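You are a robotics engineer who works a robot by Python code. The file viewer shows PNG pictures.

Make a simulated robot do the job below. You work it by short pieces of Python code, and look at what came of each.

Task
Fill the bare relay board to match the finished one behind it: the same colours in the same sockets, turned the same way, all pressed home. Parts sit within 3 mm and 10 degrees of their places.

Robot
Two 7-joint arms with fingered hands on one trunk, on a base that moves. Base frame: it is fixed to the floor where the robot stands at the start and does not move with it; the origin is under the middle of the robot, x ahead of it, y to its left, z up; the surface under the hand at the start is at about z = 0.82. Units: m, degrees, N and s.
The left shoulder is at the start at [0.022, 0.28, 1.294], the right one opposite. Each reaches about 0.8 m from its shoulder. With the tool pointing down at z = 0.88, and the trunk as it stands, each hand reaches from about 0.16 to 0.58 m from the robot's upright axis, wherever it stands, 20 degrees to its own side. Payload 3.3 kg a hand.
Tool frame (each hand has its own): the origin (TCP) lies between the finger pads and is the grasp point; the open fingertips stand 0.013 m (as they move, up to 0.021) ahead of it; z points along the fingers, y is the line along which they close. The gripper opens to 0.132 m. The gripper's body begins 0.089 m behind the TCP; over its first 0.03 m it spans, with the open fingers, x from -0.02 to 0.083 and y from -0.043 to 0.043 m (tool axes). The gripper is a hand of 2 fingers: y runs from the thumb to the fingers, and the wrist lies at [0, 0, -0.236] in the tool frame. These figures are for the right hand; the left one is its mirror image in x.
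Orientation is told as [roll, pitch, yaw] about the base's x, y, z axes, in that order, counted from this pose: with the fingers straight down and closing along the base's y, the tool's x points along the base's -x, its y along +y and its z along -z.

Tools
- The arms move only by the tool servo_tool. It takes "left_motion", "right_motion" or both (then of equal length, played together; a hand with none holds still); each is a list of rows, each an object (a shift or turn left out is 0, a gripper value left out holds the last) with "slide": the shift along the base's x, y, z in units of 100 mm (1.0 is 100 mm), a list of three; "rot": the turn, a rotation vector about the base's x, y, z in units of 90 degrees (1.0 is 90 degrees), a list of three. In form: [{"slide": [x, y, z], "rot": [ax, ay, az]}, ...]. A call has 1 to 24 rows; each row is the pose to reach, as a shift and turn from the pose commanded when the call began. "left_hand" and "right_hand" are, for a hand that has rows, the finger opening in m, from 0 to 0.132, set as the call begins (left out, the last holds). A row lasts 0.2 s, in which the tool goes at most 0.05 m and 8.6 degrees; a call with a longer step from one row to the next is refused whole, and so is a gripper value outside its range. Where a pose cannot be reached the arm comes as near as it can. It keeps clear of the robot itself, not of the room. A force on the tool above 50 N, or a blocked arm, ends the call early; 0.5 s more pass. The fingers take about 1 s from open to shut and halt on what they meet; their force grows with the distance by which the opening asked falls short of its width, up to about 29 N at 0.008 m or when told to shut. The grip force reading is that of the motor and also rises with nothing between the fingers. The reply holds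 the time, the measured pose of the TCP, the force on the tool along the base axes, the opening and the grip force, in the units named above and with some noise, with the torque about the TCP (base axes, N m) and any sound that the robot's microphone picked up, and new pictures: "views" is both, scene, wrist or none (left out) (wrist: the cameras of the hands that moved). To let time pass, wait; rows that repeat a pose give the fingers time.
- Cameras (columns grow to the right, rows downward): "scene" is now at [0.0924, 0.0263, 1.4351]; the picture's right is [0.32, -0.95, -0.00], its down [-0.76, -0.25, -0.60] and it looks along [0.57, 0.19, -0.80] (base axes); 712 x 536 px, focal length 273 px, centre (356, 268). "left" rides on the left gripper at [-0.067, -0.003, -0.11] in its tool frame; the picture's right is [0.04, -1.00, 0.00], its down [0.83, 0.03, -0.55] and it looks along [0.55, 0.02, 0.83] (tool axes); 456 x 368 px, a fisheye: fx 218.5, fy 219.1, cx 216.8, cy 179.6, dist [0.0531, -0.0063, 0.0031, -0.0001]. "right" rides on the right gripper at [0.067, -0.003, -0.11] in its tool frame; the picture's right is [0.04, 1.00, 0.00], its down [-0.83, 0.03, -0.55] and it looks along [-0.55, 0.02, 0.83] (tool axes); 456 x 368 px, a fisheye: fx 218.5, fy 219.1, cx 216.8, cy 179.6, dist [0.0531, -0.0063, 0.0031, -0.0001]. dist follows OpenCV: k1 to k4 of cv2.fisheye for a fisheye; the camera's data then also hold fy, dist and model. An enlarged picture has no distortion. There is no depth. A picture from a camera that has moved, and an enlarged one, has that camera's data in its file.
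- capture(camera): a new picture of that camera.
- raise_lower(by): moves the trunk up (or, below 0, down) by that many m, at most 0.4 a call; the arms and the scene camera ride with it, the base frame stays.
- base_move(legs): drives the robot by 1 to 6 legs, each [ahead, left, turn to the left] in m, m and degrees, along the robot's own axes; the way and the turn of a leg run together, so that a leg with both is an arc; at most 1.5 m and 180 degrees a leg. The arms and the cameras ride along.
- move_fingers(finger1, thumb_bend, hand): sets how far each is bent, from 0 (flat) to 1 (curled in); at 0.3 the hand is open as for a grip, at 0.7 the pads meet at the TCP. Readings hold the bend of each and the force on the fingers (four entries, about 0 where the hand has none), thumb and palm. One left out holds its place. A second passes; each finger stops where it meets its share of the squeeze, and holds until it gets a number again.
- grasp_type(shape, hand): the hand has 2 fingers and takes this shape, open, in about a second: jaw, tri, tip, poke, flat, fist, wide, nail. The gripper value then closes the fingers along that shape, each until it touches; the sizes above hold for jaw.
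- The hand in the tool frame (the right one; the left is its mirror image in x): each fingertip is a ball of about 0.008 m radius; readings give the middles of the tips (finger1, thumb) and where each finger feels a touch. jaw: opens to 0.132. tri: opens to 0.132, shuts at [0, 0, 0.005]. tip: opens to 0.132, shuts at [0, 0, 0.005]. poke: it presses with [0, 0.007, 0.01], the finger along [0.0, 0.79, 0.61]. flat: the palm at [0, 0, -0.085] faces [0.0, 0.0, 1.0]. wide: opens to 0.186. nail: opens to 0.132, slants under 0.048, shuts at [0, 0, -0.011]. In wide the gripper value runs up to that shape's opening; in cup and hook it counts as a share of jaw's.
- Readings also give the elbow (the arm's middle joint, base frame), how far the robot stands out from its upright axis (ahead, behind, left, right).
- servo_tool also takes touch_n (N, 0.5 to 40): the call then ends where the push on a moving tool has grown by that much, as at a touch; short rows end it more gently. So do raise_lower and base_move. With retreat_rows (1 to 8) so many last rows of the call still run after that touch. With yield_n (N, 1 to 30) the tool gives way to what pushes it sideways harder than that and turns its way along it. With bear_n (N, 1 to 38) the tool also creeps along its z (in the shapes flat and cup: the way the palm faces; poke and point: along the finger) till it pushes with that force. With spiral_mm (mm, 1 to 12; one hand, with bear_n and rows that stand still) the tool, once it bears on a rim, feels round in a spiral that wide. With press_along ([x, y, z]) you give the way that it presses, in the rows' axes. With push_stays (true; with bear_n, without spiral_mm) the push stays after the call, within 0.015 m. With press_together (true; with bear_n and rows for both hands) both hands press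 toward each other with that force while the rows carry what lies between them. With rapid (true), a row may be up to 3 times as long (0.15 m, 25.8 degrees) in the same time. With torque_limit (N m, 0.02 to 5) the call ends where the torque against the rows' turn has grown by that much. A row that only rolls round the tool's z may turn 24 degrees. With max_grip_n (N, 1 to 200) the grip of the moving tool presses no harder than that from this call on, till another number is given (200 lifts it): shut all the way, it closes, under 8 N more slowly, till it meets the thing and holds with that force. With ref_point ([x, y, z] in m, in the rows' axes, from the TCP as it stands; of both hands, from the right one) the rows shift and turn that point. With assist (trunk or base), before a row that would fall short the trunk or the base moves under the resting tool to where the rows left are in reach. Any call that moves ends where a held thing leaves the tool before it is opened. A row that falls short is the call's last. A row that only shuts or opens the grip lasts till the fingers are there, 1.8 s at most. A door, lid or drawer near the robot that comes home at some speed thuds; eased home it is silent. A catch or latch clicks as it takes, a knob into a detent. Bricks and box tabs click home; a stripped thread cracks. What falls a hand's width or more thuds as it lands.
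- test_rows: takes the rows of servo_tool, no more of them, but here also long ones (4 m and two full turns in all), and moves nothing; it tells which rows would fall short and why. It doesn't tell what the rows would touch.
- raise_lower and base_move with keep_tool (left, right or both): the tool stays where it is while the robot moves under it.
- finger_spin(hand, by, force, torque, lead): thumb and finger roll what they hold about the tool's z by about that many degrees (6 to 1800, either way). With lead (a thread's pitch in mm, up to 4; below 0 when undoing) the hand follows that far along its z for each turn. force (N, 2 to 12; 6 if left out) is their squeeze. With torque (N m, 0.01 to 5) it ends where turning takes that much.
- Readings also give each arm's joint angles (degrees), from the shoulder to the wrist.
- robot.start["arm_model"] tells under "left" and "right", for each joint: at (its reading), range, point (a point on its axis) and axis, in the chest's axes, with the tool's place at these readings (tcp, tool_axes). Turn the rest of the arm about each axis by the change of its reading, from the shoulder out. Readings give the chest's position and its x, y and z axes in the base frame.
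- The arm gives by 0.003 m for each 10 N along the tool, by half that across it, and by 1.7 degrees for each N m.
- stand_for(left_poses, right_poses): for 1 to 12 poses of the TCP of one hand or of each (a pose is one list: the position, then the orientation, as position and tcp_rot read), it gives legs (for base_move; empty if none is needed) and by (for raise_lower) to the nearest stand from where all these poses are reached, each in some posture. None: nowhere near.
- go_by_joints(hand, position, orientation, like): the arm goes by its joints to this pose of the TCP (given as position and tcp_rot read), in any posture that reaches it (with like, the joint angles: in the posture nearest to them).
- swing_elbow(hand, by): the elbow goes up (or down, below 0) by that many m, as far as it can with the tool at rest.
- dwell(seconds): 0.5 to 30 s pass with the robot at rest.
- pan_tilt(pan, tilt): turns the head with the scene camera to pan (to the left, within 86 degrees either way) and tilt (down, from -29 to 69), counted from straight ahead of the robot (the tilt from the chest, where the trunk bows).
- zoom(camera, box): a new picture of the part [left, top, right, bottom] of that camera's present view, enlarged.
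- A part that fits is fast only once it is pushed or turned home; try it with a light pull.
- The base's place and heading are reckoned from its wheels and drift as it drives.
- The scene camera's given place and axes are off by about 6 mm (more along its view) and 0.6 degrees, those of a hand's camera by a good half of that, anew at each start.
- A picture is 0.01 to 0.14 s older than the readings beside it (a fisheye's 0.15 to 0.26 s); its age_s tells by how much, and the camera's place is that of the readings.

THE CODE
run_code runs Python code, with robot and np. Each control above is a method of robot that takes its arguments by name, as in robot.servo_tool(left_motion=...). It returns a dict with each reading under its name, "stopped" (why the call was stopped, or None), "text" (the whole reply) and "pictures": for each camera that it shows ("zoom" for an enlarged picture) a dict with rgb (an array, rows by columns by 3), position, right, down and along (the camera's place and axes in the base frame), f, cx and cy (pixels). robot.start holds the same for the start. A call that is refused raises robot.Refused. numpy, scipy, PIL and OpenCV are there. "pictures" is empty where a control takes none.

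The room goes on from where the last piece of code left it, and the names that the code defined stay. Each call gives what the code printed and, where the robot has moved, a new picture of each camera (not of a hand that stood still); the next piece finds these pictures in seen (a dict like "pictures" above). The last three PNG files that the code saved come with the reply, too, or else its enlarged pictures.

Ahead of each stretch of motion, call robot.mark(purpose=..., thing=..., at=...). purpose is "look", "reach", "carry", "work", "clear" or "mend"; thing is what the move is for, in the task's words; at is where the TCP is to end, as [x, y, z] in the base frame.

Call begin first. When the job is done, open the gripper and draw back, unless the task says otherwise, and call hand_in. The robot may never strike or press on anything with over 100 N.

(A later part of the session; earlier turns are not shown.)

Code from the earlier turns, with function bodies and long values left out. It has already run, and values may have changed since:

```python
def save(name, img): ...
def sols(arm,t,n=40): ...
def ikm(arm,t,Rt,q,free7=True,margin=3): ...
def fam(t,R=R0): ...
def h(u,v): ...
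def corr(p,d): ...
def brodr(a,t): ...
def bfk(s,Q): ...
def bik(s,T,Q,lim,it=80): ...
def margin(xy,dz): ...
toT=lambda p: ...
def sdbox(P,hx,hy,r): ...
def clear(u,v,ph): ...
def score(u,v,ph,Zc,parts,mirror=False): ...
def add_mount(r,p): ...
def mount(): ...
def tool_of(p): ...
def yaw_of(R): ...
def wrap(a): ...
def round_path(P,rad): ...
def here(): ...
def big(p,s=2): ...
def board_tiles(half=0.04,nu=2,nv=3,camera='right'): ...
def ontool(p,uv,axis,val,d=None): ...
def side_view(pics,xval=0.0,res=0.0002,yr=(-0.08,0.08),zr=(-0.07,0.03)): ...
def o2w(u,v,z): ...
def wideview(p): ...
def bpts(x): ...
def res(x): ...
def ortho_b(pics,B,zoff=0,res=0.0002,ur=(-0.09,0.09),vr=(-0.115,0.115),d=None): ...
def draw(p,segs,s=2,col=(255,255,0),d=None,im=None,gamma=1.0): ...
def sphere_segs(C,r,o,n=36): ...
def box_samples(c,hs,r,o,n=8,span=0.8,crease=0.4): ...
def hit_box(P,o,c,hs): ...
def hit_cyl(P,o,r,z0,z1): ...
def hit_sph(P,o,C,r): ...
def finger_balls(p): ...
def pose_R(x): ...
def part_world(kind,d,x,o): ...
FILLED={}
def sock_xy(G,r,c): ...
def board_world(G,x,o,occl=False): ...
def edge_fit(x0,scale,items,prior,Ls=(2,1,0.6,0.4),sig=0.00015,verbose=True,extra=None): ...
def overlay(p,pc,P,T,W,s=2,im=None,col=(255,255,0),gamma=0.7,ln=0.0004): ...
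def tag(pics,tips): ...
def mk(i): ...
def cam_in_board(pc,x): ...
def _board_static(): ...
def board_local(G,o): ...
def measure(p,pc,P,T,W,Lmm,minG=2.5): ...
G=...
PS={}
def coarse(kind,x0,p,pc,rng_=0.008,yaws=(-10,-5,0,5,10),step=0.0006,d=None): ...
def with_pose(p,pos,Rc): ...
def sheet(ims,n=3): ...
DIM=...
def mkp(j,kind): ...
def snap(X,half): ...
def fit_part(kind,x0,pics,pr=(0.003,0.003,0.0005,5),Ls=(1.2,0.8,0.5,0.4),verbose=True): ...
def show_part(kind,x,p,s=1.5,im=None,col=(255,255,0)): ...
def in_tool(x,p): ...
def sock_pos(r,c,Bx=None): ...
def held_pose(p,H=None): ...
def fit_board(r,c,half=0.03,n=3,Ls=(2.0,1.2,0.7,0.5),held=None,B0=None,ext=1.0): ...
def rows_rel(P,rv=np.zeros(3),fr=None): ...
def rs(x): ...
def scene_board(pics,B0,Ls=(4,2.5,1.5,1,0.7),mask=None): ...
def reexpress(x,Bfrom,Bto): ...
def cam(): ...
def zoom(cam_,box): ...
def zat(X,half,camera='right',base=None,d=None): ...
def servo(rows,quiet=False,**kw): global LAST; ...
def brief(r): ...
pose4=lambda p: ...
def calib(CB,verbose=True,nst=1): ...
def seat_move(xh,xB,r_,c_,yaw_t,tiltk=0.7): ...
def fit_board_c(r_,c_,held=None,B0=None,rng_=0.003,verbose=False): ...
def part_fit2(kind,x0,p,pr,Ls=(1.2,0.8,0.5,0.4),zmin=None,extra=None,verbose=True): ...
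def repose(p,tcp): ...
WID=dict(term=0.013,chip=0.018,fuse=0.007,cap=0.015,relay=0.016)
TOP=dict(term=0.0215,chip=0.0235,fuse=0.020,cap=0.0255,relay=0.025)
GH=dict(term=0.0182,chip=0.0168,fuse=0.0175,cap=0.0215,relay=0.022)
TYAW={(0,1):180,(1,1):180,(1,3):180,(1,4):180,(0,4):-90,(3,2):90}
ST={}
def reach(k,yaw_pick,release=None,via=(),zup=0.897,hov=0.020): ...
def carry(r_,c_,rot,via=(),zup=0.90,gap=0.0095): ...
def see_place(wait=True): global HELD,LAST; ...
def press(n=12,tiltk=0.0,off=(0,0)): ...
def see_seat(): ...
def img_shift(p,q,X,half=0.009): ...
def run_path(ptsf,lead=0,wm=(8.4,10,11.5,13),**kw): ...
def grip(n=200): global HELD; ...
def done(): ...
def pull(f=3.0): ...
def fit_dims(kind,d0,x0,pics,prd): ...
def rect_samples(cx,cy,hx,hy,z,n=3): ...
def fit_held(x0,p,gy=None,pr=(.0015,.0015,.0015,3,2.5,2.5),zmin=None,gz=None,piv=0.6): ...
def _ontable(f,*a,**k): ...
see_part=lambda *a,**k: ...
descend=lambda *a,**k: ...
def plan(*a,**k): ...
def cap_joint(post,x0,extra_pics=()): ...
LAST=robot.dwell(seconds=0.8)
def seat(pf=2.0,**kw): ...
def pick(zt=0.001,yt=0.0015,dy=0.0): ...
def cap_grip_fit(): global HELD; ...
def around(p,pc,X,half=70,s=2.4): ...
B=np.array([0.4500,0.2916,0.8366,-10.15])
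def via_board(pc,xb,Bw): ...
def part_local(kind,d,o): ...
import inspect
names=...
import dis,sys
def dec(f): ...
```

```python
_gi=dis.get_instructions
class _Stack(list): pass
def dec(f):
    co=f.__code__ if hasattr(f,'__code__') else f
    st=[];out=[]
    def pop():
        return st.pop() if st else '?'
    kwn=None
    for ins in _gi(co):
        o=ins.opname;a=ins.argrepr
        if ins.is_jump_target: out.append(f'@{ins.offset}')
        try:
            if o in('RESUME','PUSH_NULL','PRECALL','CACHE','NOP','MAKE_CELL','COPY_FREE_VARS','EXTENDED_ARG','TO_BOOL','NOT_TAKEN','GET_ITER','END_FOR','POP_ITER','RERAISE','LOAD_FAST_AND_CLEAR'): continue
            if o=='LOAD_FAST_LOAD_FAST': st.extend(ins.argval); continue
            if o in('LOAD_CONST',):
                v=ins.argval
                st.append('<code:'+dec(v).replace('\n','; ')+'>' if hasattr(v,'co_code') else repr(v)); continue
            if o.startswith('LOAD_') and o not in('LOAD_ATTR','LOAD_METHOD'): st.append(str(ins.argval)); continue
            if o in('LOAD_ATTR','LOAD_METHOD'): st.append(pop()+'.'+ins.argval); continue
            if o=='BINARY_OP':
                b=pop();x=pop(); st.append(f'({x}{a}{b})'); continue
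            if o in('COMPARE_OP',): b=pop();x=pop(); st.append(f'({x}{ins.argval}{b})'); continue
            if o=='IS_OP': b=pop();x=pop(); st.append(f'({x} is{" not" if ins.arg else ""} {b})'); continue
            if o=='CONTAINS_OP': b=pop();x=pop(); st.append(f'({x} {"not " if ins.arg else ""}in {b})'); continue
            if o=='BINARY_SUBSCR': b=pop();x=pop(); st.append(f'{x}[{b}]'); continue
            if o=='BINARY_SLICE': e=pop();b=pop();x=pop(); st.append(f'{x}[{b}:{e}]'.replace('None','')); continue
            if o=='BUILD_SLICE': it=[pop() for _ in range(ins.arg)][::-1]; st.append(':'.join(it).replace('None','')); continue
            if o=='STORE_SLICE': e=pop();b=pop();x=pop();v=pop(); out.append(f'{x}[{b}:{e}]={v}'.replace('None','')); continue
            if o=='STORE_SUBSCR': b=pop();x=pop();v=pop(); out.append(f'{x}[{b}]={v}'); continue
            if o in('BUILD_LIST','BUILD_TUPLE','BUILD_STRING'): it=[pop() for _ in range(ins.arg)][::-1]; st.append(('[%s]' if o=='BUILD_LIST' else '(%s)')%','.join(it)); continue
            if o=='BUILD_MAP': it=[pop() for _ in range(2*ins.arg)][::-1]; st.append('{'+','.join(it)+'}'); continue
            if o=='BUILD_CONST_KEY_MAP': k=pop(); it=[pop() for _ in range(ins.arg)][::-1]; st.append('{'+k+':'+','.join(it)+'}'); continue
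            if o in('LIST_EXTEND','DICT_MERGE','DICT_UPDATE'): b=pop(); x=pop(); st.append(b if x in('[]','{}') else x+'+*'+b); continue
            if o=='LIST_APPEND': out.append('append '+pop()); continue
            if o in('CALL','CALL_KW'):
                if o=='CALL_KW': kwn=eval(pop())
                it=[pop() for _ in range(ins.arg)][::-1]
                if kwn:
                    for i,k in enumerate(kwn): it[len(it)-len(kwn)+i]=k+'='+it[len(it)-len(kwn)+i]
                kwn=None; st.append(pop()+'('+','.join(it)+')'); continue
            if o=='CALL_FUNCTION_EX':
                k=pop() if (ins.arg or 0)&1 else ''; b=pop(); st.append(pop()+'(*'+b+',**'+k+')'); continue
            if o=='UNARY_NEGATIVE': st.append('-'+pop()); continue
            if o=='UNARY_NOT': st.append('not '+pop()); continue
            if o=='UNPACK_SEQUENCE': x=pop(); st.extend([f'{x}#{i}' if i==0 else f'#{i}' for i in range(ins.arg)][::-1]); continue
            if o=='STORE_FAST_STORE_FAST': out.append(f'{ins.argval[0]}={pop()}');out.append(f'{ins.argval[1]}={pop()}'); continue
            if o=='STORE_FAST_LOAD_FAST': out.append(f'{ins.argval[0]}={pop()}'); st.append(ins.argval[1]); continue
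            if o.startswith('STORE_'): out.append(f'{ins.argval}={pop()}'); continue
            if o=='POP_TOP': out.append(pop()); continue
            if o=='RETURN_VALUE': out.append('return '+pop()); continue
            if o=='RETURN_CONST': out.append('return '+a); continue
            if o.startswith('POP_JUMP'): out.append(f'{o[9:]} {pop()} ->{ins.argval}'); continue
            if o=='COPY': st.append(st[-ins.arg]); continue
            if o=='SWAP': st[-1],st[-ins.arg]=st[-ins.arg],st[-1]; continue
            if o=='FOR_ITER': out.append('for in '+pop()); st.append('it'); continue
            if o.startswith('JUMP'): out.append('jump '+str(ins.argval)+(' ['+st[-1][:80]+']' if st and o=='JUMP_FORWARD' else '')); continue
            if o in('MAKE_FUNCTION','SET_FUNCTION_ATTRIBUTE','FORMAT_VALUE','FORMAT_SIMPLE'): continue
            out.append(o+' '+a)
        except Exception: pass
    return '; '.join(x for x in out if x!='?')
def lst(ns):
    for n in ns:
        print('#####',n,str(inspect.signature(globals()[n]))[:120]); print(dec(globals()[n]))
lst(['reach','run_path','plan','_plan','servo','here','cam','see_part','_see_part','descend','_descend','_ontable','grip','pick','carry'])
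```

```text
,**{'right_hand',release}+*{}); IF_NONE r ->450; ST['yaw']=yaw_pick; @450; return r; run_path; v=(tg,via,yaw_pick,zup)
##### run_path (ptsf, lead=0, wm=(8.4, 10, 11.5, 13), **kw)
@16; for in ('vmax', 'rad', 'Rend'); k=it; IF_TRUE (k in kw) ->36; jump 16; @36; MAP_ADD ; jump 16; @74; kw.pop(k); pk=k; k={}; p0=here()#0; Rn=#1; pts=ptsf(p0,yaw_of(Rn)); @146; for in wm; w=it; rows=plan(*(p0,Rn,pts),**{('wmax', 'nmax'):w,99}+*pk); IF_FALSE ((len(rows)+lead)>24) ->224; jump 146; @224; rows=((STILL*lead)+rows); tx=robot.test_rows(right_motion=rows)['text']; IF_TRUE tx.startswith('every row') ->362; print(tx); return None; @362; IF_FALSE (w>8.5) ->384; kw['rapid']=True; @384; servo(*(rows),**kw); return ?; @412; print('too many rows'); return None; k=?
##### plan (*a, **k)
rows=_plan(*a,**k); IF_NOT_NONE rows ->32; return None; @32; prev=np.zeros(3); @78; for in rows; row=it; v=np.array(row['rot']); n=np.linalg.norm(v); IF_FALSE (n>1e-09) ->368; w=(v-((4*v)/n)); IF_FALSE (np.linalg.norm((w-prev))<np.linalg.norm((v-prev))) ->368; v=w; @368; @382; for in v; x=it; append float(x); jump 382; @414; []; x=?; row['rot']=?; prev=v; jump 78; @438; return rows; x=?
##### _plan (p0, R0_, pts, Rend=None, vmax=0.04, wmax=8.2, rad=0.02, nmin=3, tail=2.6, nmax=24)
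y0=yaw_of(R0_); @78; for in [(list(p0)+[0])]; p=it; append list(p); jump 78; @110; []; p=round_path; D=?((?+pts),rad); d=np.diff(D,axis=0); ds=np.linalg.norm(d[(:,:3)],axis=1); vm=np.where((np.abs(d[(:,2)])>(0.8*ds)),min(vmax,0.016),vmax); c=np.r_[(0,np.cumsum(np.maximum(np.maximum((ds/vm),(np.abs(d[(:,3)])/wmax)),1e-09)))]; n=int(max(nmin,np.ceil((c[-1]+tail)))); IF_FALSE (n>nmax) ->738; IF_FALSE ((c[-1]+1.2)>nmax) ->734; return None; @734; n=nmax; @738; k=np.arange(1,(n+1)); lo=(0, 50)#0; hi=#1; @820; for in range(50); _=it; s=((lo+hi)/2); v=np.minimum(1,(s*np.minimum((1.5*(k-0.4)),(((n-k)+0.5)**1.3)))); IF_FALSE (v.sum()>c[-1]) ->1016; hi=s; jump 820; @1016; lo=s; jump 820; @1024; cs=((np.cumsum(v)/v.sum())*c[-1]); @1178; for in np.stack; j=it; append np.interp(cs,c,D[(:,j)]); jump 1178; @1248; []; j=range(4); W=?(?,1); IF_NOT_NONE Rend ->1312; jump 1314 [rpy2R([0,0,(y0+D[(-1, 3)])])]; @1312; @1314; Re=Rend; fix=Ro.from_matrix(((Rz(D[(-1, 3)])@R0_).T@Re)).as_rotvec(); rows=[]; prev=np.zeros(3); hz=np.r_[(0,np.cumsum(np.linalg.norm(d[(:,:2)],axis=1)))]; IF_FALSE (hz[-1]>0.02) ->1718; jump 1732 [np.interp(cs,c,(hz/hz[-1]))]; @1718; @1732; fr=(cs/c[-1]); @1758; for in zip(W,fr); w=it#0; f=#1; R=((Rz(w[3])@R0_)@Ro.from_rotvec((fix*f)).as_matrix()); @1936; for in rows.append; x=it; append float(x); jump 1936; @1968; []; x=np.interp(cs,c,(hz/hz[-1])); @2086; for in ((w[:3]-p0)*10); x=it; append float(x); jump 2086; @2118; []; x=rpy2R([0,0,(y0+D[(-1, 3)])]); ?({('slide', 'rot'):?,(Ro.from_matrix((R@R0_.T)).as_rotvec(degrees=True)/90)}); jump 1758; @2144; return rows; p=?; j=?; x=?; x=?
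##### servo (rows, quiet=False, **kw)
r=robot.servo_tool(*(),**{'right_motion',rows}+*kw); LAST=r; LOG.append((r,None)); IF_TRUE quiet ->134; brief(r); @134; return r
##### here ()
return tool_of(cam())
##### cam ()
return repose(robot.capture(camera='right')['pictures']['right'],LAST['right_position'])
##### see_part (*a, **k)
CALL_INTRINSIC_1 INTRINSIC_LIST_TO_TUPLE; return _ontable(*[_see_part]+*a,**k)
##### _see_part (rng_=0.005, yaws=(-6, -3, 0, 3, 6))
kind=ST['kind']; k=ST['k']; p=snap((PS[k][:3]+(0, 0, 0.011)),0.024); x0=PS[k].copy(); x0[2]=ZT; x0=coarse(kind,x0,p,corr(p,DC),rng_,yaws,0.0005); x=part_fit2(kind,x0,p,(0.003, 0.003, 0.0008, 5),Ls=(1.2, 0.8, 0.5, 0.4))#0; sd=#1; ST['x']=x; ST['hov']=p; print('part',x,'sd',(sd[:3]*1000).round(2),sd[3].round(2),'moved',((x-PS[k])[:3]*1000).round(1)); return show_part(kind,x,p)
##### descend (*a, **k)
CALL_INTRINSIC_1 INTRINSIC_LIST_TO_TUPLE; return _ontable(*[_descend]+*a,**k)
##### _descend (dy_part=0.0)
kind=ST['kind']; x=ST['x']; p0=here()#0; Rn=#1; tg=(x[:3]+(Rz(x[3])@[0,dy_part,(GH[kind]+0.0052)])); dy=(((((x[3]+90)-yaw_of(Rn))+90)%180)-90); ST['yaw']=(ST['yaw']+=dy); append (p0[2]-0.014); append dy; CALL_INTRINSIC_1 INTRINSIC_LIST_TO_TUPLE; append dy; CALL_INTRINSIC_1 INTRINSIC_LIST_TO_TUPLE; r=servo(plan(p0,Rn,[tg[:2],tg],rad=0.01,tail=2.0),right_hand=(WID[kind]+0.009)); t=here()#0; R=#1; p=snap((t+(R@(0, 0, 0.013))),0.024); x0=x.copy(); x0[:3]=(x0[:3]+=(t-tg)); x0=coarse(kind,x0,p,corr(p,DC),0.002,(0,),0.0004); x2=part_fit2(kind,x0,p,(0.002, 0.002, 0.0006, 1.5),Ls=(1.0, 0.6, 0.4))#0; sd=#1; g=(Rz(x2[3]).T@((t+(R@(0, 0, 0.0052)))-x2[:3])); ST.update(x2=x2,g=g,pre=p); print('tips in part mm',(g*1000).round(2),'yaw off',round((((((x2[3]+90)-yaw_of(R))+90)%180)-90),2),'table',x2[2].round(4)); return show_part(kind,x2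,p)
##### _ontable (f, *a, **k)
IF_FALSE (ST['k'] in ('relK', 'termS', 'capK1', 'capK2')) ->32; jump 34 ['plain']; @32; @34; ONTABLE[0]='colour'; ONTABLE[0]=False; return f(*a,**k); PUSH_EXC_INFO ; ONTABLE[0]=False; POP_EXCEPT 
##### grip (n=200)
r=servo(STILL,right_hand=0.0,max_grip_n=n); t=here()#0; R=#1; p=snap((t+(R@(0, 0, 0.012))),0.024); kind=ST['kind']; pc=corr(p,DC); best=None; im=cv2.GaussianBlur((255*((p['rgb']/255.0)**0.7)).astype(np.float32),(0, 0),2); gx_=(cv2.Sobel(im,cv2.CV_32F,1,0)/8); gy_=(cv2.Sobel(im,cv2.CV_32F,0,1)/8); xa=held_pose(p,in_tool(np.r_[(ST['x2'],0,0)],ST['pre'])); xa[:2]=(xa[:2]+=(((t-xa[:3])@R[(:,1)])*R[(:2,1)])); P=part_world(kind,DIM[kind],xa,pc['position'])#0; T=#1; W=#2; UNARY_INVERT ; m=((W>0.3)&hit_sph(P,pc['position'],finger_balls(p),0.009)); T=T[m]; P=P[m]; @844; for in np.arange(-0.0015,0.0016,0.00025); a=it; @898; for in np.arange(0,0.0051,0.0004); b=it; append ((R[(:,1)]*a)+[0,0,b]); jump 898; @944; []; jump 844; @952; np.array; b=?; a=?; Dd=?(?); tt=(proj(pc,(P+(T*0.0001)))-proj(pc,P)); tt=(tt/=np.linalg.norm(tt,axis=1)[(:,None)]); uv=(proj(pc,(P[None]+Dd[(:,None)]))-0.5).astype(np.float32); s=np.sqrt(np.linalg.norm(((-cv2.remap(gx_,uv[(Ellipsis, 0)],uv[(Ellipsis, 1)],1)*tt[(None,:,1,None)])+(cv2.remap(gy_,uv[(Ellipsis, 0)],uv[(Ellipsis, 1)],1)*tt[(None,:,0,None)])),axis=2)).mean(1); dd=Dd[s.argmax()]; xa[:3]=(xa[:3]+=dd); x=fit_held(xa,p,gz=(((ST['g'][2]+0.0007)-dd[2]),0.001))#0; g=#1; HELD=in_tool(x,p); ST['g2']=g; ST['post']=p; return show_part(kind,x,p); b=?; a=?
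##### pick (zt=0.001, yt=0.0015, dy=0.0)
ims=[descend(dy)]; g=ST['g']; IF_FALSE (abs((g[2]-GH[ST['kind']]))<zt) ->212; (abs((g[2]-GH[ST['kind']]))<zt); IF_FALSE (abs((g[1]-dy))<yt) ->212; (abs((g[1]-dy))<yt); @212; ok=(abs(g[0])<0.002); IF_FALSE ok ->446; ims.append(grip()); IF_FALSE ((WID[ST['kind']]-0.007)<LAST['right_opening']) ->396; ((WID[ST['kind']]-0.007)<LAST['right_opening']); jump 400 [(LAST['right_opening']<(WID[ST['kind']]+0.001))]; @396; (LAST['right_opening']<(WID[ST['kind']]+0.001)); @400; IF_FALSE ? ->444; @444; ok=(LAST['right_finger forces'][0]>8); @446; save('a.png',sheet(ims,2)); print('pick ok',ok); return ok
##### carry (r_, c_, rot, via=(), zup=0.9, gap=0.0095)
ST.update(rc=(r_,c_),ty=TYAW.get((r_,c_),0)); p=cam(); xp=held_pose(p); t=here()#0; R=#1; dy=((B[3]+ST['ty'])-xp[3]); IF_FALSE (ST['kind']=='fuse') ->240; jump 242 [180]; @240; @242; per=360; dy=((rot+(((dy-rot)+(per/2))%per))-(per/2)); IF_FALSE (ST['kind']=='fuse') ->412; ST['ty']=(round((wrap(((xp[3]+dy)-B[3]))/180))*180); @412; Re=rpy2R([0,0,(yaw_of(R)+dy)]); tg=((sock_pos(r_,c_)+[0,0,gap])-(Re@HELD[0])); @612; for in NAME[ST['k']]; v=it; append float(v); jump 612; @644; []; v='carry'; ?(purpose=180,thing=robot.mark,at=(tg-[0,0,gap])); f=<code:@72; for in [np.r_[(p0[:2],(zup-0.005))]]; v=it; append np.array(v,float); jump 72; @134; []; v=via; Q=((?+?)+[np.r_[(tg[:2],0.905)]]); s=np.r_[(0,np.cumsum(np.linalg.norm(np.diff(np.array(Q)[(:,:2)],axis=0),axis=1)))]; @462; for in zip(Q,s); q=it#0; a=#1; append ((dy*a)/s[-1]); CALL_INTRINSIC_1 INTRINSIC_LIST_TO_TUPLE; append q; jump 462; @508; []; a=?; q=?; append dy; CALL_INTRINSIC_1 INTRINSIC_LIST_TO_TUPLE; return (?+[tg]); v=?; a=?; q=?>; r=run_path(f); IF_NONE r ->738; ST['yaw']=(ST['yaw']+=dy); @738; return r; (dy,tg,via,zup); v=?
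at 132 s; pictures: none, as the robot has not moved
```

```python
lst(['see_place','press','pull','see_seat','seat','done','fit_held','seat_move','fit_board_c','part_fit2','in_tool','held_pose','sock_pos','snap','zat','cap_grip_fit','via_board','rows_rel','fit_dims'])
```

```text
ove(ST['xh'],ST['xB'],r_,c_,ST['ty'],tiltk=tiltk)#0; d=#1; rv=#2; d[:2]=(d[:2]+=(Rz(ST['xB'][3])[(:2,:2)]@np.array(off))); ST['yaw']=(ST['yaw']+=rv[2]); @340; for in NAME[ST['k']]; v=it; append float(v); jump 340; @372; []; v='work'; ?(purpose=?,thing=robot.mark,at=tf); print('move mm',(d*1000).round(2),'turn',rv.round(2)); zs=([-0.0006,-0.0014]+list(np.arange(-0.0028,(d[2]-0.009),-0.0019))); fr=([0.7]+([1]*(len(zs)-1))); @664; for in servo; z=it#0; f=#1; append np.r_[((d[:2]*f),z)]; jump 664; @732; []; f=rows_rel; z=zip(zs,fr); return ?(?(?,rv,fr),touch_n=n); v=?; f=?; z=?
##### pull (f=3.0)
up=((max(0,LAST['right_ft_force'][2])+f)*0.00036); return servo(rows_rel(([[0,0,up]]*3)))
##### see_seat ()
r_=ST['rc']#0; c_=#1; kind=ST['kind']; t=here()#0; R=#1; p=snap((t+(R@(0, 0, 0.014))),0.024); xB=fit_board_c(r_,c_,held=(kind,held_pose(p)),B0=ST['xB'])#0; sd=#1; pics=#2; mf=#3; S=sock_pos(r_,c_,xB); print('by the grip, in socket mm',((Rz(xB[3]).T@(held_pose(p)[:3]-S))*1000).round(2),'tips',LAST['right_fingertips']); return show_part(kind,np.r_[(S,(xB[3]+ST['ty']),0,0)],p)
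##### seat (pf=2.0, **kw)
r=press(*(),**kw); IF_FALSE ('snap' in r['text']) ->68; ('snap' in r['text']); @68; ok=('pop' not in r['text']); ff=r['right_finger forces']; rim=(abs((ff[0]-ff[4]))>4.5); IF_FALSE ok ->192; IF_TRUE rim ->192; r=pull(pf); ok=('pop' not in r['text']); @192; save('c.png',see_seat()); print('seated',ok,'rim',rim); IF_FALSE ok ->294; done(); @294; return ok
##### done ()
FILLED[ST['rc']]=ST['k']; return None
##### fit_held (x0, p, gy=None, pr=(0.0015, 0.0015, 0.0015, 3, 2.5, 2.5), zmin=None, gz=None, piv=0.6)
t=tool_of(p)#0; R=#1; gp=(t+(R@np.array((0, 0, 0.0045)))); IF_NOT_NONE gy ->124; jump 126 [ST['g'][1]]; @124; @126; gy=gy; tx0=held_pose(p,in_tool(np.r_[(ST['x2'],0,0)],ST['pre']))[4]; ex=<code:g=(pose_R(x).T@(gp-x[:3])); IF_FALSE gz ->212; return np.array(([((g[1]-gy)/0.0003),(g[0]/0.0012),((x[4]-tx0)/piv)]+[((g[2]-gz[0])/gz[1])])); @212; return ?((?+[]))>; x=part_fit2(ST['kind'],x0,p,pr,Ls=(1.2, 0.8, 0.6, 0.4),zmin=zmin,extra=ex)#0; sd=#1; g=(pose_R(x).T@(gp-x[:3])); print('held',x.round(4),'sd',(sd[:3]*1000).round(2),sd[3:].round(1),'tips in part',(g*1000).round(2)); return (x,g)
##### seat_move (xh, xB, r_, c_, yaw_t, tiltk=0.7)
t=here()#0; R=#1; S=sock_pos(r_,c_,xB); Rt=(pose_R(xB)@Rz(yaw_t)); rv=(Ro.from_matrix((Rt@pose_R(xh).T)).as_rotvec(degrees=True)*np.array([tiltk,tiltk,1])); Rc_=Ro.from_rotvec(rv,degrees=True).as_matrix(); tf=(S-(Rc_@(xh[:3]-t))); return (tf,(tf-t),rv)
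##### fit_board_c (r_, c_, held=None, B0=None, rng_=0.003, verbose=False)
b=cam(); pics=[]; IF_NOT_NONE B0 ->76; jump 78 [B]; @76; @78; B0=B(B0,float)[:4]; lc=sock_xy(G,r_,c_); us=(np.clip(lc[0],-0.025,0.025)+np.array((-0.055, 0, 0.055))); vs=(np.clip(lc[1],-0.055,0.055)+np.array((-0.055, 0, 0.055))); @340; for in us; u=it; @350; for in vs; v=it; z=zat((B0[:3]+(Rz(B0[3])@[u,v,0.003])),0.034,base=b); IF_NOT_NONE z ->434; jump 350; @434; z['tips']=LAST['right_fingertips']; pics.append(z); jump 350; @496; np.array; jump 340; @504; mf=<code:P=board_world(G,x,o,occl)#0; T=#1; W=#2; IF_FALSE occl ->320; IF_NONE held ->320; kind=held#0; xh=#1; Rh=pose_R(xh); d=DIM[kind]; UNARY_INVERT ; W=(W*hit_box(((P-xh[:3])@Rh),(Rh.T@(o-xh[:3])),[0,0,((d[2]/2)+0.003)],np.array([((d[0]/2)+0.0015),((d[1]/2)+0.0015),((d[2]/2)+0.005)]))); @320; return (P,T,W)>; o=corr(pics[0],DC)['position']; P=mf(np.r_[(B0,0,0)],o,True)#0; T=#1; W=#2; UNARY_INVERT ; W=((W*hit_sph(P,o,finger_balls(pics[0]),0.0105))*(np.linalg.norm(T,axis=1)>1.5)); g=np.arange(-rng_,(rng_+1e-09),0.0004); @858; for in (held); a_=it; @870; for in g; b_=it; append (a_,b_,0); jump 870; @890; []; jump 858; @898; np.array; b_=g; a_=?; Dd=(?(?)@Rz(B0[3]).T); sc_=np.zeros(len(Dd)); @1032; for in pics; p=it; pc=corr(p,DC); uv=proj(pc,P); m=((((W>0)&(uv>35).all(1))&(uv<420).all(1))&(((P-o)@axes(pc)[2])>0.03)); IF_TRUE m.any() ->1284; jump 1032; @1284; im=(255*((p['rgb']/255.0)**0.7)).astype(np.float32); bn=cv2.GaussianBlur(np.clip((im[(Ellipsis, 1)]+(1.5*(im[(Ellipsis, 1)]-((im[(Ellipsis, 0)]+im[(Ellipsis, 2)])/2)))),95,230),(0, 0),2.0); tt=(proj(pc,(P[m]+(T[m]*0.0001)))-uv[m]); tt=(tt/=np.linalg.norm(tt,axis=1)[(:,None)]); Q=(proj(pc,(P[m][None]+Dd[(:,None)]))-0.5).astype(np.float32); ga=cv2.remap((cv2.Sobel(bn,cv2.CV_32F,1,0)/8),Q[(Ellipsis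, 0)],Q[(Ellipsis, 1)],cv2.INTER_LINEAR); gb=cv2.remap((cv2.Sobel(bn,cv2.CV_32F,0,1)/8),Q[(Ellipsis, 0)],Q[(Ellipsis, 1)],cv2.INTER_LINEAR); sc_=(sc_+=(((-ga*tt[(None,:,1)])+(gb*tt[(None,:,0)]))*W[m]).sum(1)); jump 1032; @2214; x0=np.r_[(B0,0,0)]; x0[:3]=(x0[:3]+=Dd[sc_.argmax()]); x=edge_fit(x0,(([0.001]*3)+([0.3]*3)),[(pics,<code:return corr(p,DC)>,mf)],(0.003, 0.003, 0.002, 0.5, 0.15, 0.15),Ls=(1.4, 1.0, 0.7, 0.5))#0; sd=#1; M=#2; return (x,sd,pics,mf); b_=?; a_=?
##### part_fit2 (kind, x0, p, pr, Ls=(1.2, 0.8, 0.5, 0.4), zmin=None, extra=None, verbose=True)
mf=<code:P=part_world(kind,DIM[kind],x,o)#0; T=#1; W=#2; IF_NONE zmin ->98; IF_FALSE occl ->98; W=(W*(P[(:,2)]>zmin)); @98; return (P,T,W)>; return edge_fit(x0,(0.001, 0.001, 0.001, 2, 2, 2)[:len(x0)],[([p],<code:return corr(p,DC)>,mf)],pr,Ls=Ls,verbose=verbose,extra=extra)[:2]
##### in_tool (x, p)
t=tool_of(p)#0; R=#1; return ((R.T@(x[:3]-t)),(R.T@pose_R(x)))
##### held_pose (p, H=None)
IF_NOT_NONE H ->20; jump 22 [HELD]; @20; @22; H=H; t=tool_of(p)#0; R=#1; Rp=(R@H[1]); yaw=np.degrees(np.arctan2(Rp[(1, 0)],Rp[(0, 0)])); v=Ro.from_matrix((Rz(yaw).T@Rp)).as_rotvec(degrees=True); return np.r_[((t+(R@H[0])),yaw,v[0],v[1])]
##### sock_pos (r, c, Bx=None)
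IF_NOT_NONE Bx ->20; jump 22 [B]; @20; @22; Bx=Bx; return (np.asarray(Bx[:3])+(pose_R(Bx)@np.r_[(sock_xy(G,r,c),0)]))
##### snap (X, half)
p=zat(X,half); IF_NONE p ->54; p['tips']=LAST['right_fingertips']; @54; return p
##### zat (X, half, camera='right', base=None, d=None)
IF_NONE base ->12; jump 92 [base]; @12; IF_FALSE (camera=='right') ->44; jump 92 [cam()]; @44; @92; b=robot.capture(camera=camera)['pictures'][camera]; IF_NONE d ->114; jump 148 [d]; @114; IF_FALSE (camera=='right') ->138; jump 148 [DC]; @138; @148; bc_=d(DC,DS); uv=proj(bc_,X); IF_FALSE (camera=='right') ->334; jump 336 [30]; @334; @336; s=((half/np.linalg.norm((np.asarray(X)-b['position'])))*b['f'])(30,44); H=b['rgb'].shape[:2]#0; W=#1; box=[max(0,(uv[0]-s)),max(0,(uv[1]-s)),min(W,(uv[0]+s)),min(H,(uv[1]+s))]; IF_TRUE ((box[2]-box[0])<8) ->582; IF_FALSE ((box[3]-box[1])<8) ->584; @582; return None; @584; return zoom(camera,box)
##### cap_grip_fit ()
post=ST['post']; t=tool_of(post)#0; R=#1; x0=held_pose(post); o=corr(post,DC)['position']; v=((o-x0[:3])/np.linalg.norm((o-x0[:3]))); res_=[]; @202; for in (0.0, 0.002); s=it; x=x0.copy(); x[:3]=(x[:3]+=(v*s)); res_.append(cap_joint(post,x)); jump 202; @326; xh=res_[-1]#0; g=#1; dd=#2; HELD=in_tool(xh,post); ST['g']=np.array([0,g[1],ST['g'][2]]); ST['g2']=g; print(LAST.get('right_touch')); return None
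##### via_board (pc, xb, Bw)
o=cam_in_board(pc,xb)#0; Rc=#1; Rw=Rz(Bw[3]); return with_pose(pc,(np.asarray(Bw[:3])+(Rw@o)),(Rw@Rc))
##### rows_rel (P, rv=array([0., 0., 0.]), fr=None)
IF_NOT_NONE fr ->68; jump 70 [np.ones(len(P))]; @68; @70; fr=fr; @108; for in zip(P,fr); p=it#0; f=#1; @176; for in []; v=it; append float(v); jump 176; @208; []; v=np.ones(len(P)); @280; for in (np.asarray(p)*10); v=it; append float(v); jump 280; @312; []; v=((np.asarray(rv)*f)/90); append {('slide', 'rot'):?,?}; jump 108; @330; v=?; f=?; p=?; return ?; v=?; v=?; v=?; f=?; p=?
##### fit_dims (kind, d0, x0, pics, prd)
n=len(d0); m=len(pics); @84; for in enumerate(pics); j=it#0; p=#1; append (<code:return corr(p,DC)>,(kind,n),<code:return <code:return part_world(kind,x[:n],x[(n+(4*j)):((n+(4*j))+4)],o)>>(j)); jump 84; @134; [p]; items=[]; j=?; p=?; x=edge_fit(np.r_[(d0,np.ravel(x0))],(([0.001]*n)+((0.001, 0.001, 0.001, 2)*m)),items,(list(prd)+((0.002, 0.002, 0.0005, 3)*m)),Ls=(0.8, 0.6, 0.4))#0; sd=#1; M=#2; print((x[:n]*1000).round(2),(sd[:n]*1000).round(2),x[n:]); return (list(x[:n]),x[n:].reshape(m,4)); p=?; j=?
at 132 s; pictures: none, as the robot has not moved
```

```python
lst(['reach','see_place','_part_local0','_part_local1','_part_local2','part_local','scene_board','score','clear','coarse','edge_fit'])
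print(DIM,GH,WID,TOP,G)
p=robot.capture(camera='scene')['pictures']['scene']
save('a.png',big(p,2))
```

```text
(((hh+0.0002)-hb)/2)],5e-05,o,n=6,span=0.7,crease=0)#0; T=#1; W=#2; top=((P[(:,2)]>(hh-0.0005))&(np.abs(T[(:,1)])>0.5)); W=np.where(top,0.7,0.0); side=(((np.abs(T[(:,2)])>0.5)&(P[(:,1)]<(-(y0+y1)/2)))&(np.sin(az)<-0.6)); W=np.where(side,0.7,W); Ps.append(P); Ts.append(T); Ws.append(W); return (np.vstack(Ps),np.vstack(Ts),np.concatenate(Ws)); @3446; return None
##### _part_local1 (kind, d, o)
P=_part_local0(kind,d,o)#0; T=#1; W=#2; IF_FALSE (kind=='fuse') ->434; W=np.where(np.isclose(W,0.4),0,W); IF_FALSE (len(d)>5) ->434; @164; for in (1, -1); s=it; P2=rect_samples(0,(s*d[5]),d[6],d[6],(d[2]+0.0001))#0; T2=#1; P=np.vstack([P,P2]); T=np.vstack([T,T2]); W=np.r_[(W,np.full(len(P2),0.7))]; jump 164; @430; @434; IF_FALSE ONTABLE[0] ->708; low=((P[(:,2)]<0.0009)&(np.abs(T[(:,2)])<0.5)); IF_FALSE (ONTABLE[0]=='colour') ->656; IF_FALSE (kind!='cap') ->656; T=(T*np.where(low,3,1)[(:,None)]); jump 708; @656; W=(W*np.where(low,0.35,1)); @708; return (P,T,W)
##### _part_local2 (kind, d, o)
P=_part_local1(kind,d,o)#0; T=#1; W=#2; IF_FALSE (kind=='cap') ->652; IF_FALSE (len(d)>8) ->652; a=np.radians(np.linspace(-45,225,16)); P=np.vstack([P,np.c_[((d[8]*np.cos(a)),(d[8]*np.sin(a)),np.full(16,(d[2]+0.0001)))]]); T=np.vstack([T,np.c_[(-np.sin(a),np.cos(a),(0*a))]]); W=np.r_[(W,np.full(16,0.8))]; @652; return (P,T,W)
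##### part_local (kind, d, o)
P=_part_local2(kind,d,o)#0; T=#1; W=#2; IF_FALSE (kind=='relay') ->518; IF_FALSE (len(d)>3) ->518; @94; for in (d[3],d[4]); y=it; f=(np.linspace(-0.35,0.35,6)*d[0]); P=np.vstack([P,np.c_[(f,np.full(6,-y),np.full(6,(d[2]+0.0001)))]]); T=np.vstack([T,np.tile((1.0, 0, 0),(6, 1))]); W=np.r_[(W,np.full(6,0.8))]; jump 94; @514; @518; return (P,T,W)
##### scene_board (pics, B0, Ls=(4, 2.5, 1.5, 1, 0.7), mask=None)
mf=<code:P=board_world(G,x,o,occl)#0; T=#1; W=#2; IF_FALSE occl ->98; IF_NONE mask ->98; UNARY_INVERT ; W=(W*hit_sph(P,o,mask,0.05)); @98; return (P,T,W)>; x=edge_fit(np.r_[(B0[:4],0,0)],(([0.001]*3)+([0.3]*3)),[(pics,<code:return corr(p,DS)>,mf)],(0.006, 0.006, 0.006, 0.8, 0.5, 0.5),Ls=Ls)#0; sd=#1; M=#2; return (x,sd,mf)
##### score (u, v, ph, Zc, parts, mirror=False)
R=Rz(ph)[(:2,:2)]; o=np.array([u,v]); IF_FALSE mirror ->136; jump 138 [-1]; @136; @138; m=1([-1,1]); @204; for in np.array; k=it; append PP[k]; jump 204; @232; []; k=toT; P=((((?(np.array(parts))-o)@R)-[0.004,0])*m); S=((((toT(SK)-o)@R)-[0.004,0])*m); return (np.minimum(margin(P,(0.845-Zc)),margin(P,(0.92-Zc))),np.minimum(margin(S,(0.86-Zc)),margin(S,(0.9-Zc)))); k=?
##### clear (u, v, ph)
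R=Rz(ph)[(:2,:2)]; o=np.array([u,v]); return min(sdbox(((legs-o)@R),0.28,0.27,0.08).min(),(sdbox(((edge-o)@R),0.105,0.105,0.02).min()-0.01))
##### coarse (kind, x0, p, pc, rng_=0.008, yaws=(-10, -5, 0, 5, 10), step=0.0006, d=None)
IF_NOT_NONE d ->26; jump 28 [DIM[kind]]; @26; @28; d=d; im=cv2.GaussianBlur((255*((p['rgb']/255.0)**0.7)).astype(np.float32),(0, 0),max(1.2,((0.00025*p['f'])/np.linalg.norm((pc['position']-x0[:3]))))); gx_=(cv2.Sobel(im,cv2.CV_32F,1,0,ksize=3)/8); gy_=(cv2.Sobel(im,cv2.CV_32F,0,1,ksize=3)/8); o=np.arange(-rng_,(rng_+1e-09),step); @532; for in DIM[kind]; a=it; @542; for in o; b=it; append (a,b,0); jump 542; @560; []; jump 532; @568; np.array; b=o; a=?; Dd=?(?); best=(-1, None); fb=finger_balls(p); @618; for in yaws; dy=it; x=np.array(x0,float); x[3]=(x[3]+=dy); P=part_world(kind,d,x,pc['position'])#0; T=#1; W=#2; UNARY_INVERT ; m=((W>0.6)&hit_sph(P,pc['position'],fb,0.0095)); T=T[m]; P=P[m]; t=(proj(pc,(P+(T*0.0001)))-proj(pc,P)); t=(t/=np.linalg.norm(t,axis=1)[(:,None)]); uv=(proj(pc,(P[None]+Dd[(:,None)]))-0.5).astype(np.float32); a=cv2.remap(gx_,uv[(Ellipsis, 0)],uv[(Ellipsis, 1)],cv2.INTER_LINEAR); b=cv2.remap(gy_,uv[(Ellipsis, 0)],uv[(Ellipsis, 1)],cv2.INTER_LINEAR); s=np.sqrt(np.linalg.norm(((-a*t[(None,:,1,None)])+(b*t[(None,:,0,None)])),axis=2)).mean(1); i=s.argmax(); IF_TRUE (s[i]>best[0]) ->1490; jump 618; @1490; x[:3]=(x[:3]+=Dd[i]); best=(s[i],x); jump 618; @1544; return best[1]; b=?; a=?
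##### edge_fit (x0, scale, items, prior, Ls=(2, 1, 0.6, 0.4), sig=0.00015, verbose=True, extra=None)
x0=np.array(x0,float); x=x0.copy(); scale=np.array(scale,float); prior=np.array(prior,float); @196; for in Ls; Lmm=it; M=[]; @212; for in items; pics=it#0; cf=#1; mf=#2; @238; for in pics; p=it; IF_NOT_NONE p ->252; jump 238; @252; append p; jump 238; @260; []; pics=?; p=?; o=cf(x,pics[0])['position']; P=mf(x,o,True)#0; T=#1; W=#2; UNARY_INVERT ; W=(W*hit_sph(P,o,finger_balls(pics[0]),0.0105)); ms=[]; @386; for in pics; p=it; idx=measure(p,cf(x,p),P,T,W,Lmm)#0; q=#1; n=#2; sc=#3; ms.append((p,idx,q,n,sc,W[idx].copy())); W=W.copy(); W[idx]=0; jump 386; @570; M.append(ms); jump 212; @612; rs=<code:out=[]; @32; for in zip(items,M); pics=it#0#0; cf=#1; mf=#2; ms=#1; c0=cf(x,ms[0][0]); P=mf(x,c0['position'],False)[0]; @108; for in ms; p=it#0; idx=#1; q=#2; n=#3; sc=#4; w=#5; IF_TRUE len(idx) ->158; jump 108; @158; pc=dict(c0); pc.update(f=p['f'],cx=p['cx'],cy=p['cy']); out.append((((proj(pc,P[idx])-q)*n).sum(1)/sc)); jump 108; @340; jump 32; @348; IF_FALSE out ->408; return np.concatenate(out); @408; return np.zeros(0)>; @676; for in (M,items); ms=it; @688; for in ms; m=it; append m[5]; jump 688; @708; []; jump 676; @716; np.concatenate; m=M; ms=?; w0=?(?); s=max(sig,(Lmm*0.0003)); @786; for in range(3); it=it; r=rs(x); @890; for in np.stack; i=it; append ((rs((x+((np.eye(len(x))[i]*scale[i])*0.01)))-r)/0.01); jump 890; @1014; []; i=range(len(x)); J=?(?,1); @1056; for in range(5); _=it; IF_FALSE (_==0) ->1136; jump 1138 [np.zeros(len(x))]; @1136; @1138; dx=dx; w=(((w0**2)/(1+(((r+(J@dx))/s)**2)))/((2.5*sig)**2)); A=((J.T@(J*w[(:,None)]))+np.diag(((scale/prior)**2))); g=((J.T@(w*r))+(((x-x0)*scale)/(prior**2))); IF_NONE extra ->1690; e=extra(x); @1474; for in np.stack; i=it; append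 ((extra((x+((np.eye(len(x))[i]*scale[i])*0.01)))-e)/0.01); jump 1474; @1598; []; i=np.zeros(len(x)); Je=?(range(len(x)),1); A=(A+(Je.T@Je)); g=(g+(Je.T@e)); @1690; dx=-np.linalg.solve(A,g); jump 1056; @1762; x=(x+(dx*scale)); IF_TRUE (np.abs(dx).max()<0.03) ->1866; jump 786; @1866; jump 196; @1874; jump 196; @1884; r=rs(x); sd=(np.sqrt(np.diag(np.linalg.inv(A)))*scale); IF_FALSE verbose ->2284; print('edges',len(r),('median |r| mm %.3f'%(np.median(np.abs(r))*1000)),('inliers %.2f'%np.mean((np.abs(r)<0.00025)))); @2284; return (x,sd,M); p=?; m=?; ms=?; i=?; i=?
{'term': [0.01295, 0.02, 0.0201], 'relay': [0.016, 0.028, 0.0255, 0.008, 0.012], 'chip': [0.018, 0.022, 0.0161], 'fuse': [np.float64(0.006679862373593065), np.float64(0.019021313987335062), np.float64(0.019998821284473188), np.float64(0.0005031548917235135), np.float64(0.00045551147648714387), np.float64(0.0060137084179662246), np.float64(0.0009442280451653248)], 'cap': [np.float64(0.015729066143074837), np.float64(0.01540705128711773), np.float64(0.025170603389459142), np.float64(0.007453312421182499), np.float64(0.00408101064045228), np.float64(0.0046495763593187335), np.float64(0.00400000842175699), np.float64(0.0076156985075440395), np.float64(0.00544607601463168)]} {'term': 0.0188, 'chip': 0.0163, 'fuse': 0.0192, 'cap': 0.0225, 'relay': 0.022} {'term': 0.013, 'chip': 0.018, 'fuse': 0.007, 'cap': 0.015, 'relay': 0.016} {'term': 0.0215, 'chip': 0.0235, 'fuse': 0.02, 'cap': 0.0255, 'relay': 0.025} {'pu': 0.038, 'pv': 0.042, 'capa': np.float64(0.007032998270608082), 'capb': np.float64(0.00714025679237125), 'chipa': np.float64(0.008008379843359389), 'chipb': np.float64(0.010163563632772366), 'relaya': np.float64(0.007003679231271715), 'relayb': np.float64(0.013195797072770191), 'fusea': np.float64(0.002549398535333645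), 'fuseb': np.float64(0.008607371418217038), 'terma': np.float64(0.005574378917277243), 'termb': np.float64(0.009026579213679891), 'H': np.float64(0.005552023333142078), 'ot': np.float64(0.0035147315074479306), 'ob': np.float64(0.003982431352522396), 'du': np.float64(2.3211538836272393e-05), 'dv': np.float64(0.000122793337267931), 'hu': np.float64(0.08144707161860296), 'hv': np.float64(0.10955767490542671)}
at 132 s; pictures: a.png
```

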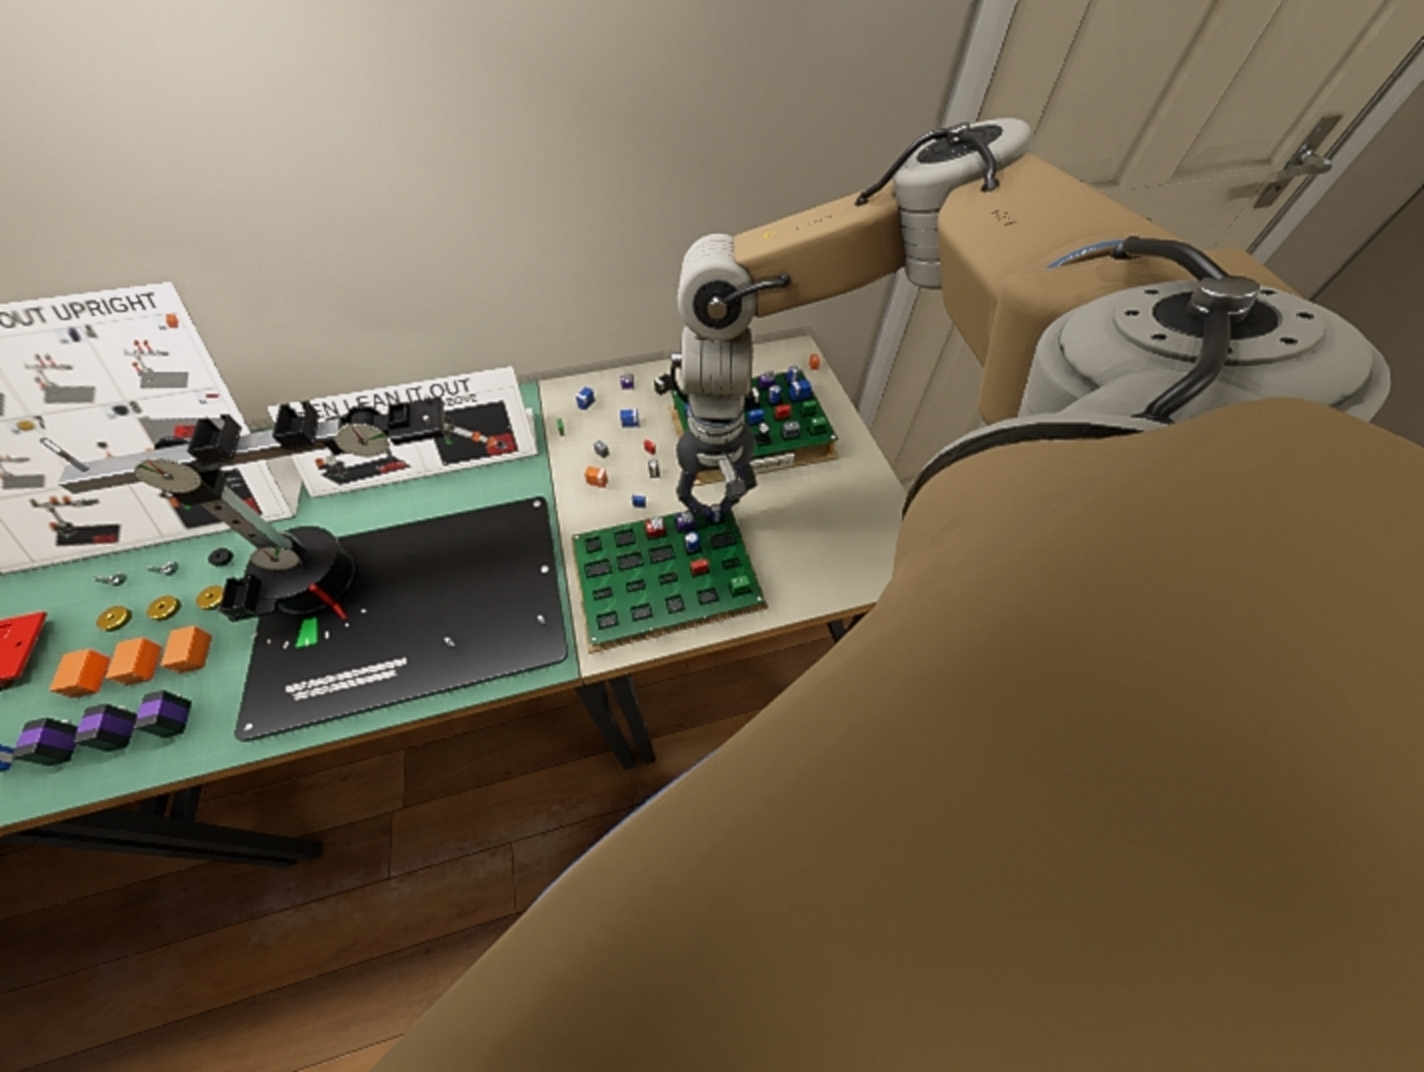

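```python
lst(['reach','see_place','press','brief','repose','tool_of','finger_balls','show_part','round_path'])
print(LAST['text'])
```

```text
##### reach (k, yaw_pick, release=None, via=(), zup=0.897, hov=0.02)
kind=KIND[k]; ST.update(k=k,kind=kind); tg=np.r_[(PS[k][:2],(((ZT+TOP[kind])+0.0135)+hov))]; append ((ZT+GH[kind])+0.0055); CALL_INTRINSIC_1 INTRINSIC_LIST_TO_TUPLE; @294; for in NAME[k]; v=it; append float(v); jump 294; @326; []; v='reach'; ?(purpose=?,thing=robot.mark,at=PS[k][:2]); f=<code:y0=(ST.get('yaw',y0)+wrap((y0-ST.get('yaw',y0)))); dy=(yaw_pick-y0); @222; for in [np.r_[(p0[:2],max(zup,(p0[2]+0.005)))]]; v=it; append np.array(v,float); jump 222; @284; []; v=via; Q=((?+?)+[np.r_[(tg[:2],max((zup-0.005),(tg[2]+0.015)))]]); s=np.r_[(0,np.cumsum(np.linalg.norm(np.diff(np.array(Q)[(:,:2)],axis=0),axis=1)))]; @650; for in zip(Q,s); q=it#0; a=#1; append ((dy*a)/s[-1]); CALL_INTRINSIC_1 INTRINSIC_LIST_TO_TUPLE; append q; jump 650; @694; []; a=?; q=?; append dy; CALL_INTRINSIC_1 INTRINSIC_LIST_TO_TUPLE; return (?+[tg]); v=?; a=?; q=?>; IF_FALSE release ->392; jump 394 [2]; @392; @394; IF_FALSE release ->418; jump 420 [{'right_hand',release}]; @418; @420; r='lead'(*{2,0},**{'right_hand',release}+*{}); IF_NONE r ->450; ST['yaw']=yaw_pick; @450; return r; run_path; v=(tg,via,yaw_pick,zup)
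##### see_place (wait=True)
IF_FALSE wait ->54; LAST=robot.dwell(seconds=0.5); @54; r_=ST['rc']#0; c_=#1; kind=ST['kind']; t=here()#0; R=#1; p=snap((t+(R@(0, 0, 0.016))),0.024); xh=fit_held(held_pose(p),p,gz=(ST['g2'][2],0.0007))#0; g=#1; HELD=in_tool(xh,p); xB=fit_board_c(r_,c_,held=(kind,xh))#0; sd=#1; pics=#2; mf=#3; ST.update(xh=xh,xB=xB,hp=p,pics=pics); CB.append((((pose4(p))+cam_in_board(corr(p,DC),xB))+(1,STAND))); print('board',xB.round(4),'sd',(sd[:3]*1000).round(2),'| in socket mm',((Rz(xB[3]).T@(xh[:3]-sock_pos(r_,c_,xB)))*1000).round(2),'turn',round(wrap(((xh[3]-xB[3])-ST['ty'])),2)); pc=corr(p,DC); im=show_part(kind,xh,p,2); CALL_INTRINSIC_1 INTRINSIC_LIST_TO_TUPLE; im=overlay(*[p,pc]+*mf(xB,pc['position'],True),**{('s', 'im', 'col'):2,im,(255, 0, 255)}); S=sock_pos(r_,c_,xB); Rb=pose_R(xB); b=G[(kind+'b')]; a=G[(kind+'a')]; @998; for in ((0, 0.0001, (0, 255, 255)),(G['ot'],G['H'],(255, 128, 0))); e=it#0; z=#1; col=#2; @1028; for in ((1, 1), (1, -1), (-1, -1), (-1, 1)); sa=it#0; sb=#1; append (S+(Rb@[(sa*(a+e)),(sb*(b+e)),z])); jump 1028; @1090; []; Cn=?; sa=?; sb=?; @1122; for in range(4); i=it; @1132; for in ((0, 0.12), (0.88, 1)); f0=it#0; f1=#1; im=draw(p,[((Cn[i]+((Cn[((i+1)%4)]-Cn[i])*f0)),(Cn[i]+((Cn[((i+1)%4)]-Cn[i])*f1)))],2,col,None,im); jump 1132; @1282; jump 1122; @1290; jump 998; @1298; return im; sb=?; sa=?
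##### press (n=12, tiltk=0.0, off=(0, 0))
r_=ST['rc']#0; c_=#1; tf=seat_move(ST['xh'],ST['xB'],r_,c_,ST['ty'],tiltk=tiltk)#0; d=#1; rv=#2; d[:2]=(d[:2]+=(Rz(ST['xB'][3])[(:2,:2)]@np.array(off))); ST['yaw']=(ST['yaw']+=rv[2]); @340; for in NAME[ST['k']]; v=it; append float(v); jump 340; @372; []; v='work'; ?(purpose=?,thing=robot.mark,at=tf); print('move mm',(d*1000).round(2),'turn',rv.round(2)); zs=([-0.0006,-0.0014]+list(np.arange(-0.0028,(d[2]-0.009),-0.0019))); fr=([0.7]+([1]*(len(zs)-1))); @664; for in servo; z=it#0; f=#1; append np.r_[((d[:2]*f),z)]; jump 664; @732; []; f=rows_rel; z=zip(zs,fr); return ?(?(?,rv,fr),touch_n=n); v=?; f=?; z=?
##### brief (r)
@78; for in 'fing'; i=it; append r['right_finger forces'][i]; jump 78; @102; []; i=r['right_opening']; @132; for in 'q'; q=it; append int(q); jump 132; @164; []; q=(0, 4); ?(?,?,?,print,'t',r['time'],'pos',r['right_position'],'rot',r['right_tcp_rot'],'F',r['right_ft_force'],'open',r['right_joint angles']); known=('time', 'left_', 'right_', 'trunk travel', 'robot x', 'stands out', 'chest ', 'head pan', 'right joints allow'); @226; for in r['text'].split('\n'); l=it; IF_FALSE l.startswith(known) ->280; jump 226; @280; print('   >',l); jump 226; @308; return None; i=?; q=?
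##### repose (p, tcp)
IF_NOT_NONE p ->10; return None; @10; R=(axes(p).T@MR.T); p['position']=(0.5*((np.asarray(tcp,float)+(R@MT))+np.asarray(p['position']))); return p
##### tool_of (p)
R=(axes(p).T@MR.T); return ((np.asarray(p['position'])-(R@MT)),R)
##### finger_balls (p)
IF_NOT_NONE p.get('tips') ->42; return []; @42; t=tool_of(p)#0; R=#1; C=[]; @82; for in p['tips']; f=it; y=f[1]; s=np.sign(y); a=abs(y); J=np.array([[0,y,(f[2]-0.001)],[0,(s*((a+0.011)+((0.024-a)*0.22))),-0.016],[0,(s*(0.047+((a-0.024)*0.25))),-0.043],[0,(s*0.03),-0.085]]); @340; for in zip(J[:-1],J[1:]); A=it#0; B=#1; @408; for in C; k=it; append (t+(R@(A+((B-A)*k)))); jump 408; @446; []; k=np.linspace(0,1,6); C=(?+=?); jump 340; @464; jump 82; @472; return C; k=?
##### show_part (kind, x, p, s=1.5, im=None, col=(255, 255, 0))
pc=corr(p,DC); CALL_INTRINSIC_1 INTRINSIC_LIST_TO_TUPLE; return overlay(*[p,pc]+*part_world(kind,DIM[kind],x,pc['position']),**{('s', 'ln', 'im', 'col'):s,0.0003,im,col})
##### round_path (P, rad)
@16; for in P; p=it; append np.array(p,float); jump 16; @78; []; P=?; p=?; out=[P[0]]; @146; for in range(1,(len(P)-1)); i=it; c=P[(i+1)]; b=P[i]; a=P[(i-1)]; la=np.linalg.norm((b-a)[:3]); lc=np.linalg.norm((c-b)[:3]); IF_FALSE (i>1) ->360; jump 362 [0.5]; @360; @362; ra=rad(la,(0.5*0.95)); IF_FALSE (i<(len(P)-2)) ->428; jump 430 [0.5]; @428; @430; rc=rad(lc,(0.5*0.95)); s=(b+(((a-b)*ra)/max(la,1e-09))); e=(b+(((c-b)*rc)/max(lc,1e-09))); @592; for in out; t=it; append (((((1-t)**2)*s)+(((2*t)*(1-t))*b))+((t*t)*e)); jump 592; @670; []; t=min; out=(min+=np.linspace(0,1,15)); jump 146; @690; out.append(P[-1]); return np.array(out); p=?; t=?
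time: 131.7
left_position: [0.3121, 0.8418, 1.147]
left_tcp_rot: [-0.1, 0.2, 24.8]
left_ft_force: [-0.9, -0.1, 0.0]
left_mean force: [-0.37, -0.04, 0.04]
left_wrist_torque: [0.01, -0.01, 0.05]
left_opening: 0.1318
left_finger_force: 0.1
left_shape: jaw
left_bend: [0.3, 0.3]
left_finger forces: [0.1, 0.1, 0.0, 0.0, 0.0, 0.0]
left_fingertips: [[0.0, 0.0735, 0.0046], [0.0003, -0.0749, 0.0049]]
left_joint angles: [129.5, 20.6, -125.1, 81.2, -77.2, 38.6, -126.4]
left_elbow: [0.0941, 0.8509, 1.458]
right_position: [0.4934, 0.1989, 0.862]
right_tcp_rot: [-0.2, -0.1, -11.2]
right_ft_force: [-2.3, 1.3, 0.0]
right_mean force: [-1.27, 0.32, 0.55]
right_wrist_torque: [0.02, 0.0, 0.0]
right_opening: 0.01
right_finger_force: 13.0
right_shape: jaw
right_bend: [0.68, 0.67]
right_finger forces: [12.3, 0.1, 0.0, 0.0, 11.4, 0.0]
right_fingertips: [[0.0002, 0.0121, 0.0046], [-0.0001, -0.0125, 0.0043]]
right_touch: [[0.0006, 0.0068, 0.0053], [0.0024, -0.0082, 0.0041]]
right_joint angles: [76.7, 58.2, -100.8, 98.2, -68.7, -10.4, 74.5]
right_elbow: [0.4034, 0.0365, 1.2493]
right joints allow a turn about the tool's z of: [100.0, -250.0]
trunk travel left (down, up): [-0.574, 0.187]
robot x, y, heading: [0.0194, 0.4225, 24.5]
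stands out: [0.536, 0.284, 0.436, 0.582]
chest position: [0.0226, 0.4234, 1.2909]
chest axes: [[0.9094, 0.4157, -0.0112], [-0.4157, 0.9095, 0.0007], [0.0105, 0.004, 0.9999]]
head pan, tilt: [-50.0, 55.0]
at 132 s; pictures: none, as the robot has not moved
```

```python
r=reach('fuseB',54.8,release=0.0195)
if r: save('b.png',see_part())
```

```text
t 136.4 pos [0.5683, 0.2821, 0.8715] rot [0.2, 0.4, 54.8] F [-0.6, 0.1, 0.0] open 0.0191 fing [0.0, 0.1] q [85, 35, -109, 69, -67, 3, 4]
edges 70 median |r| mm 0.103 inliers 1.00
part [  0.5674   0.2814   0.8184 145.3767] sd [0.18 0.27 0.67] 0.67 moved [-2.4 -1.5 -0.3]
at 136 s; pictures: scene, right, b.png
```

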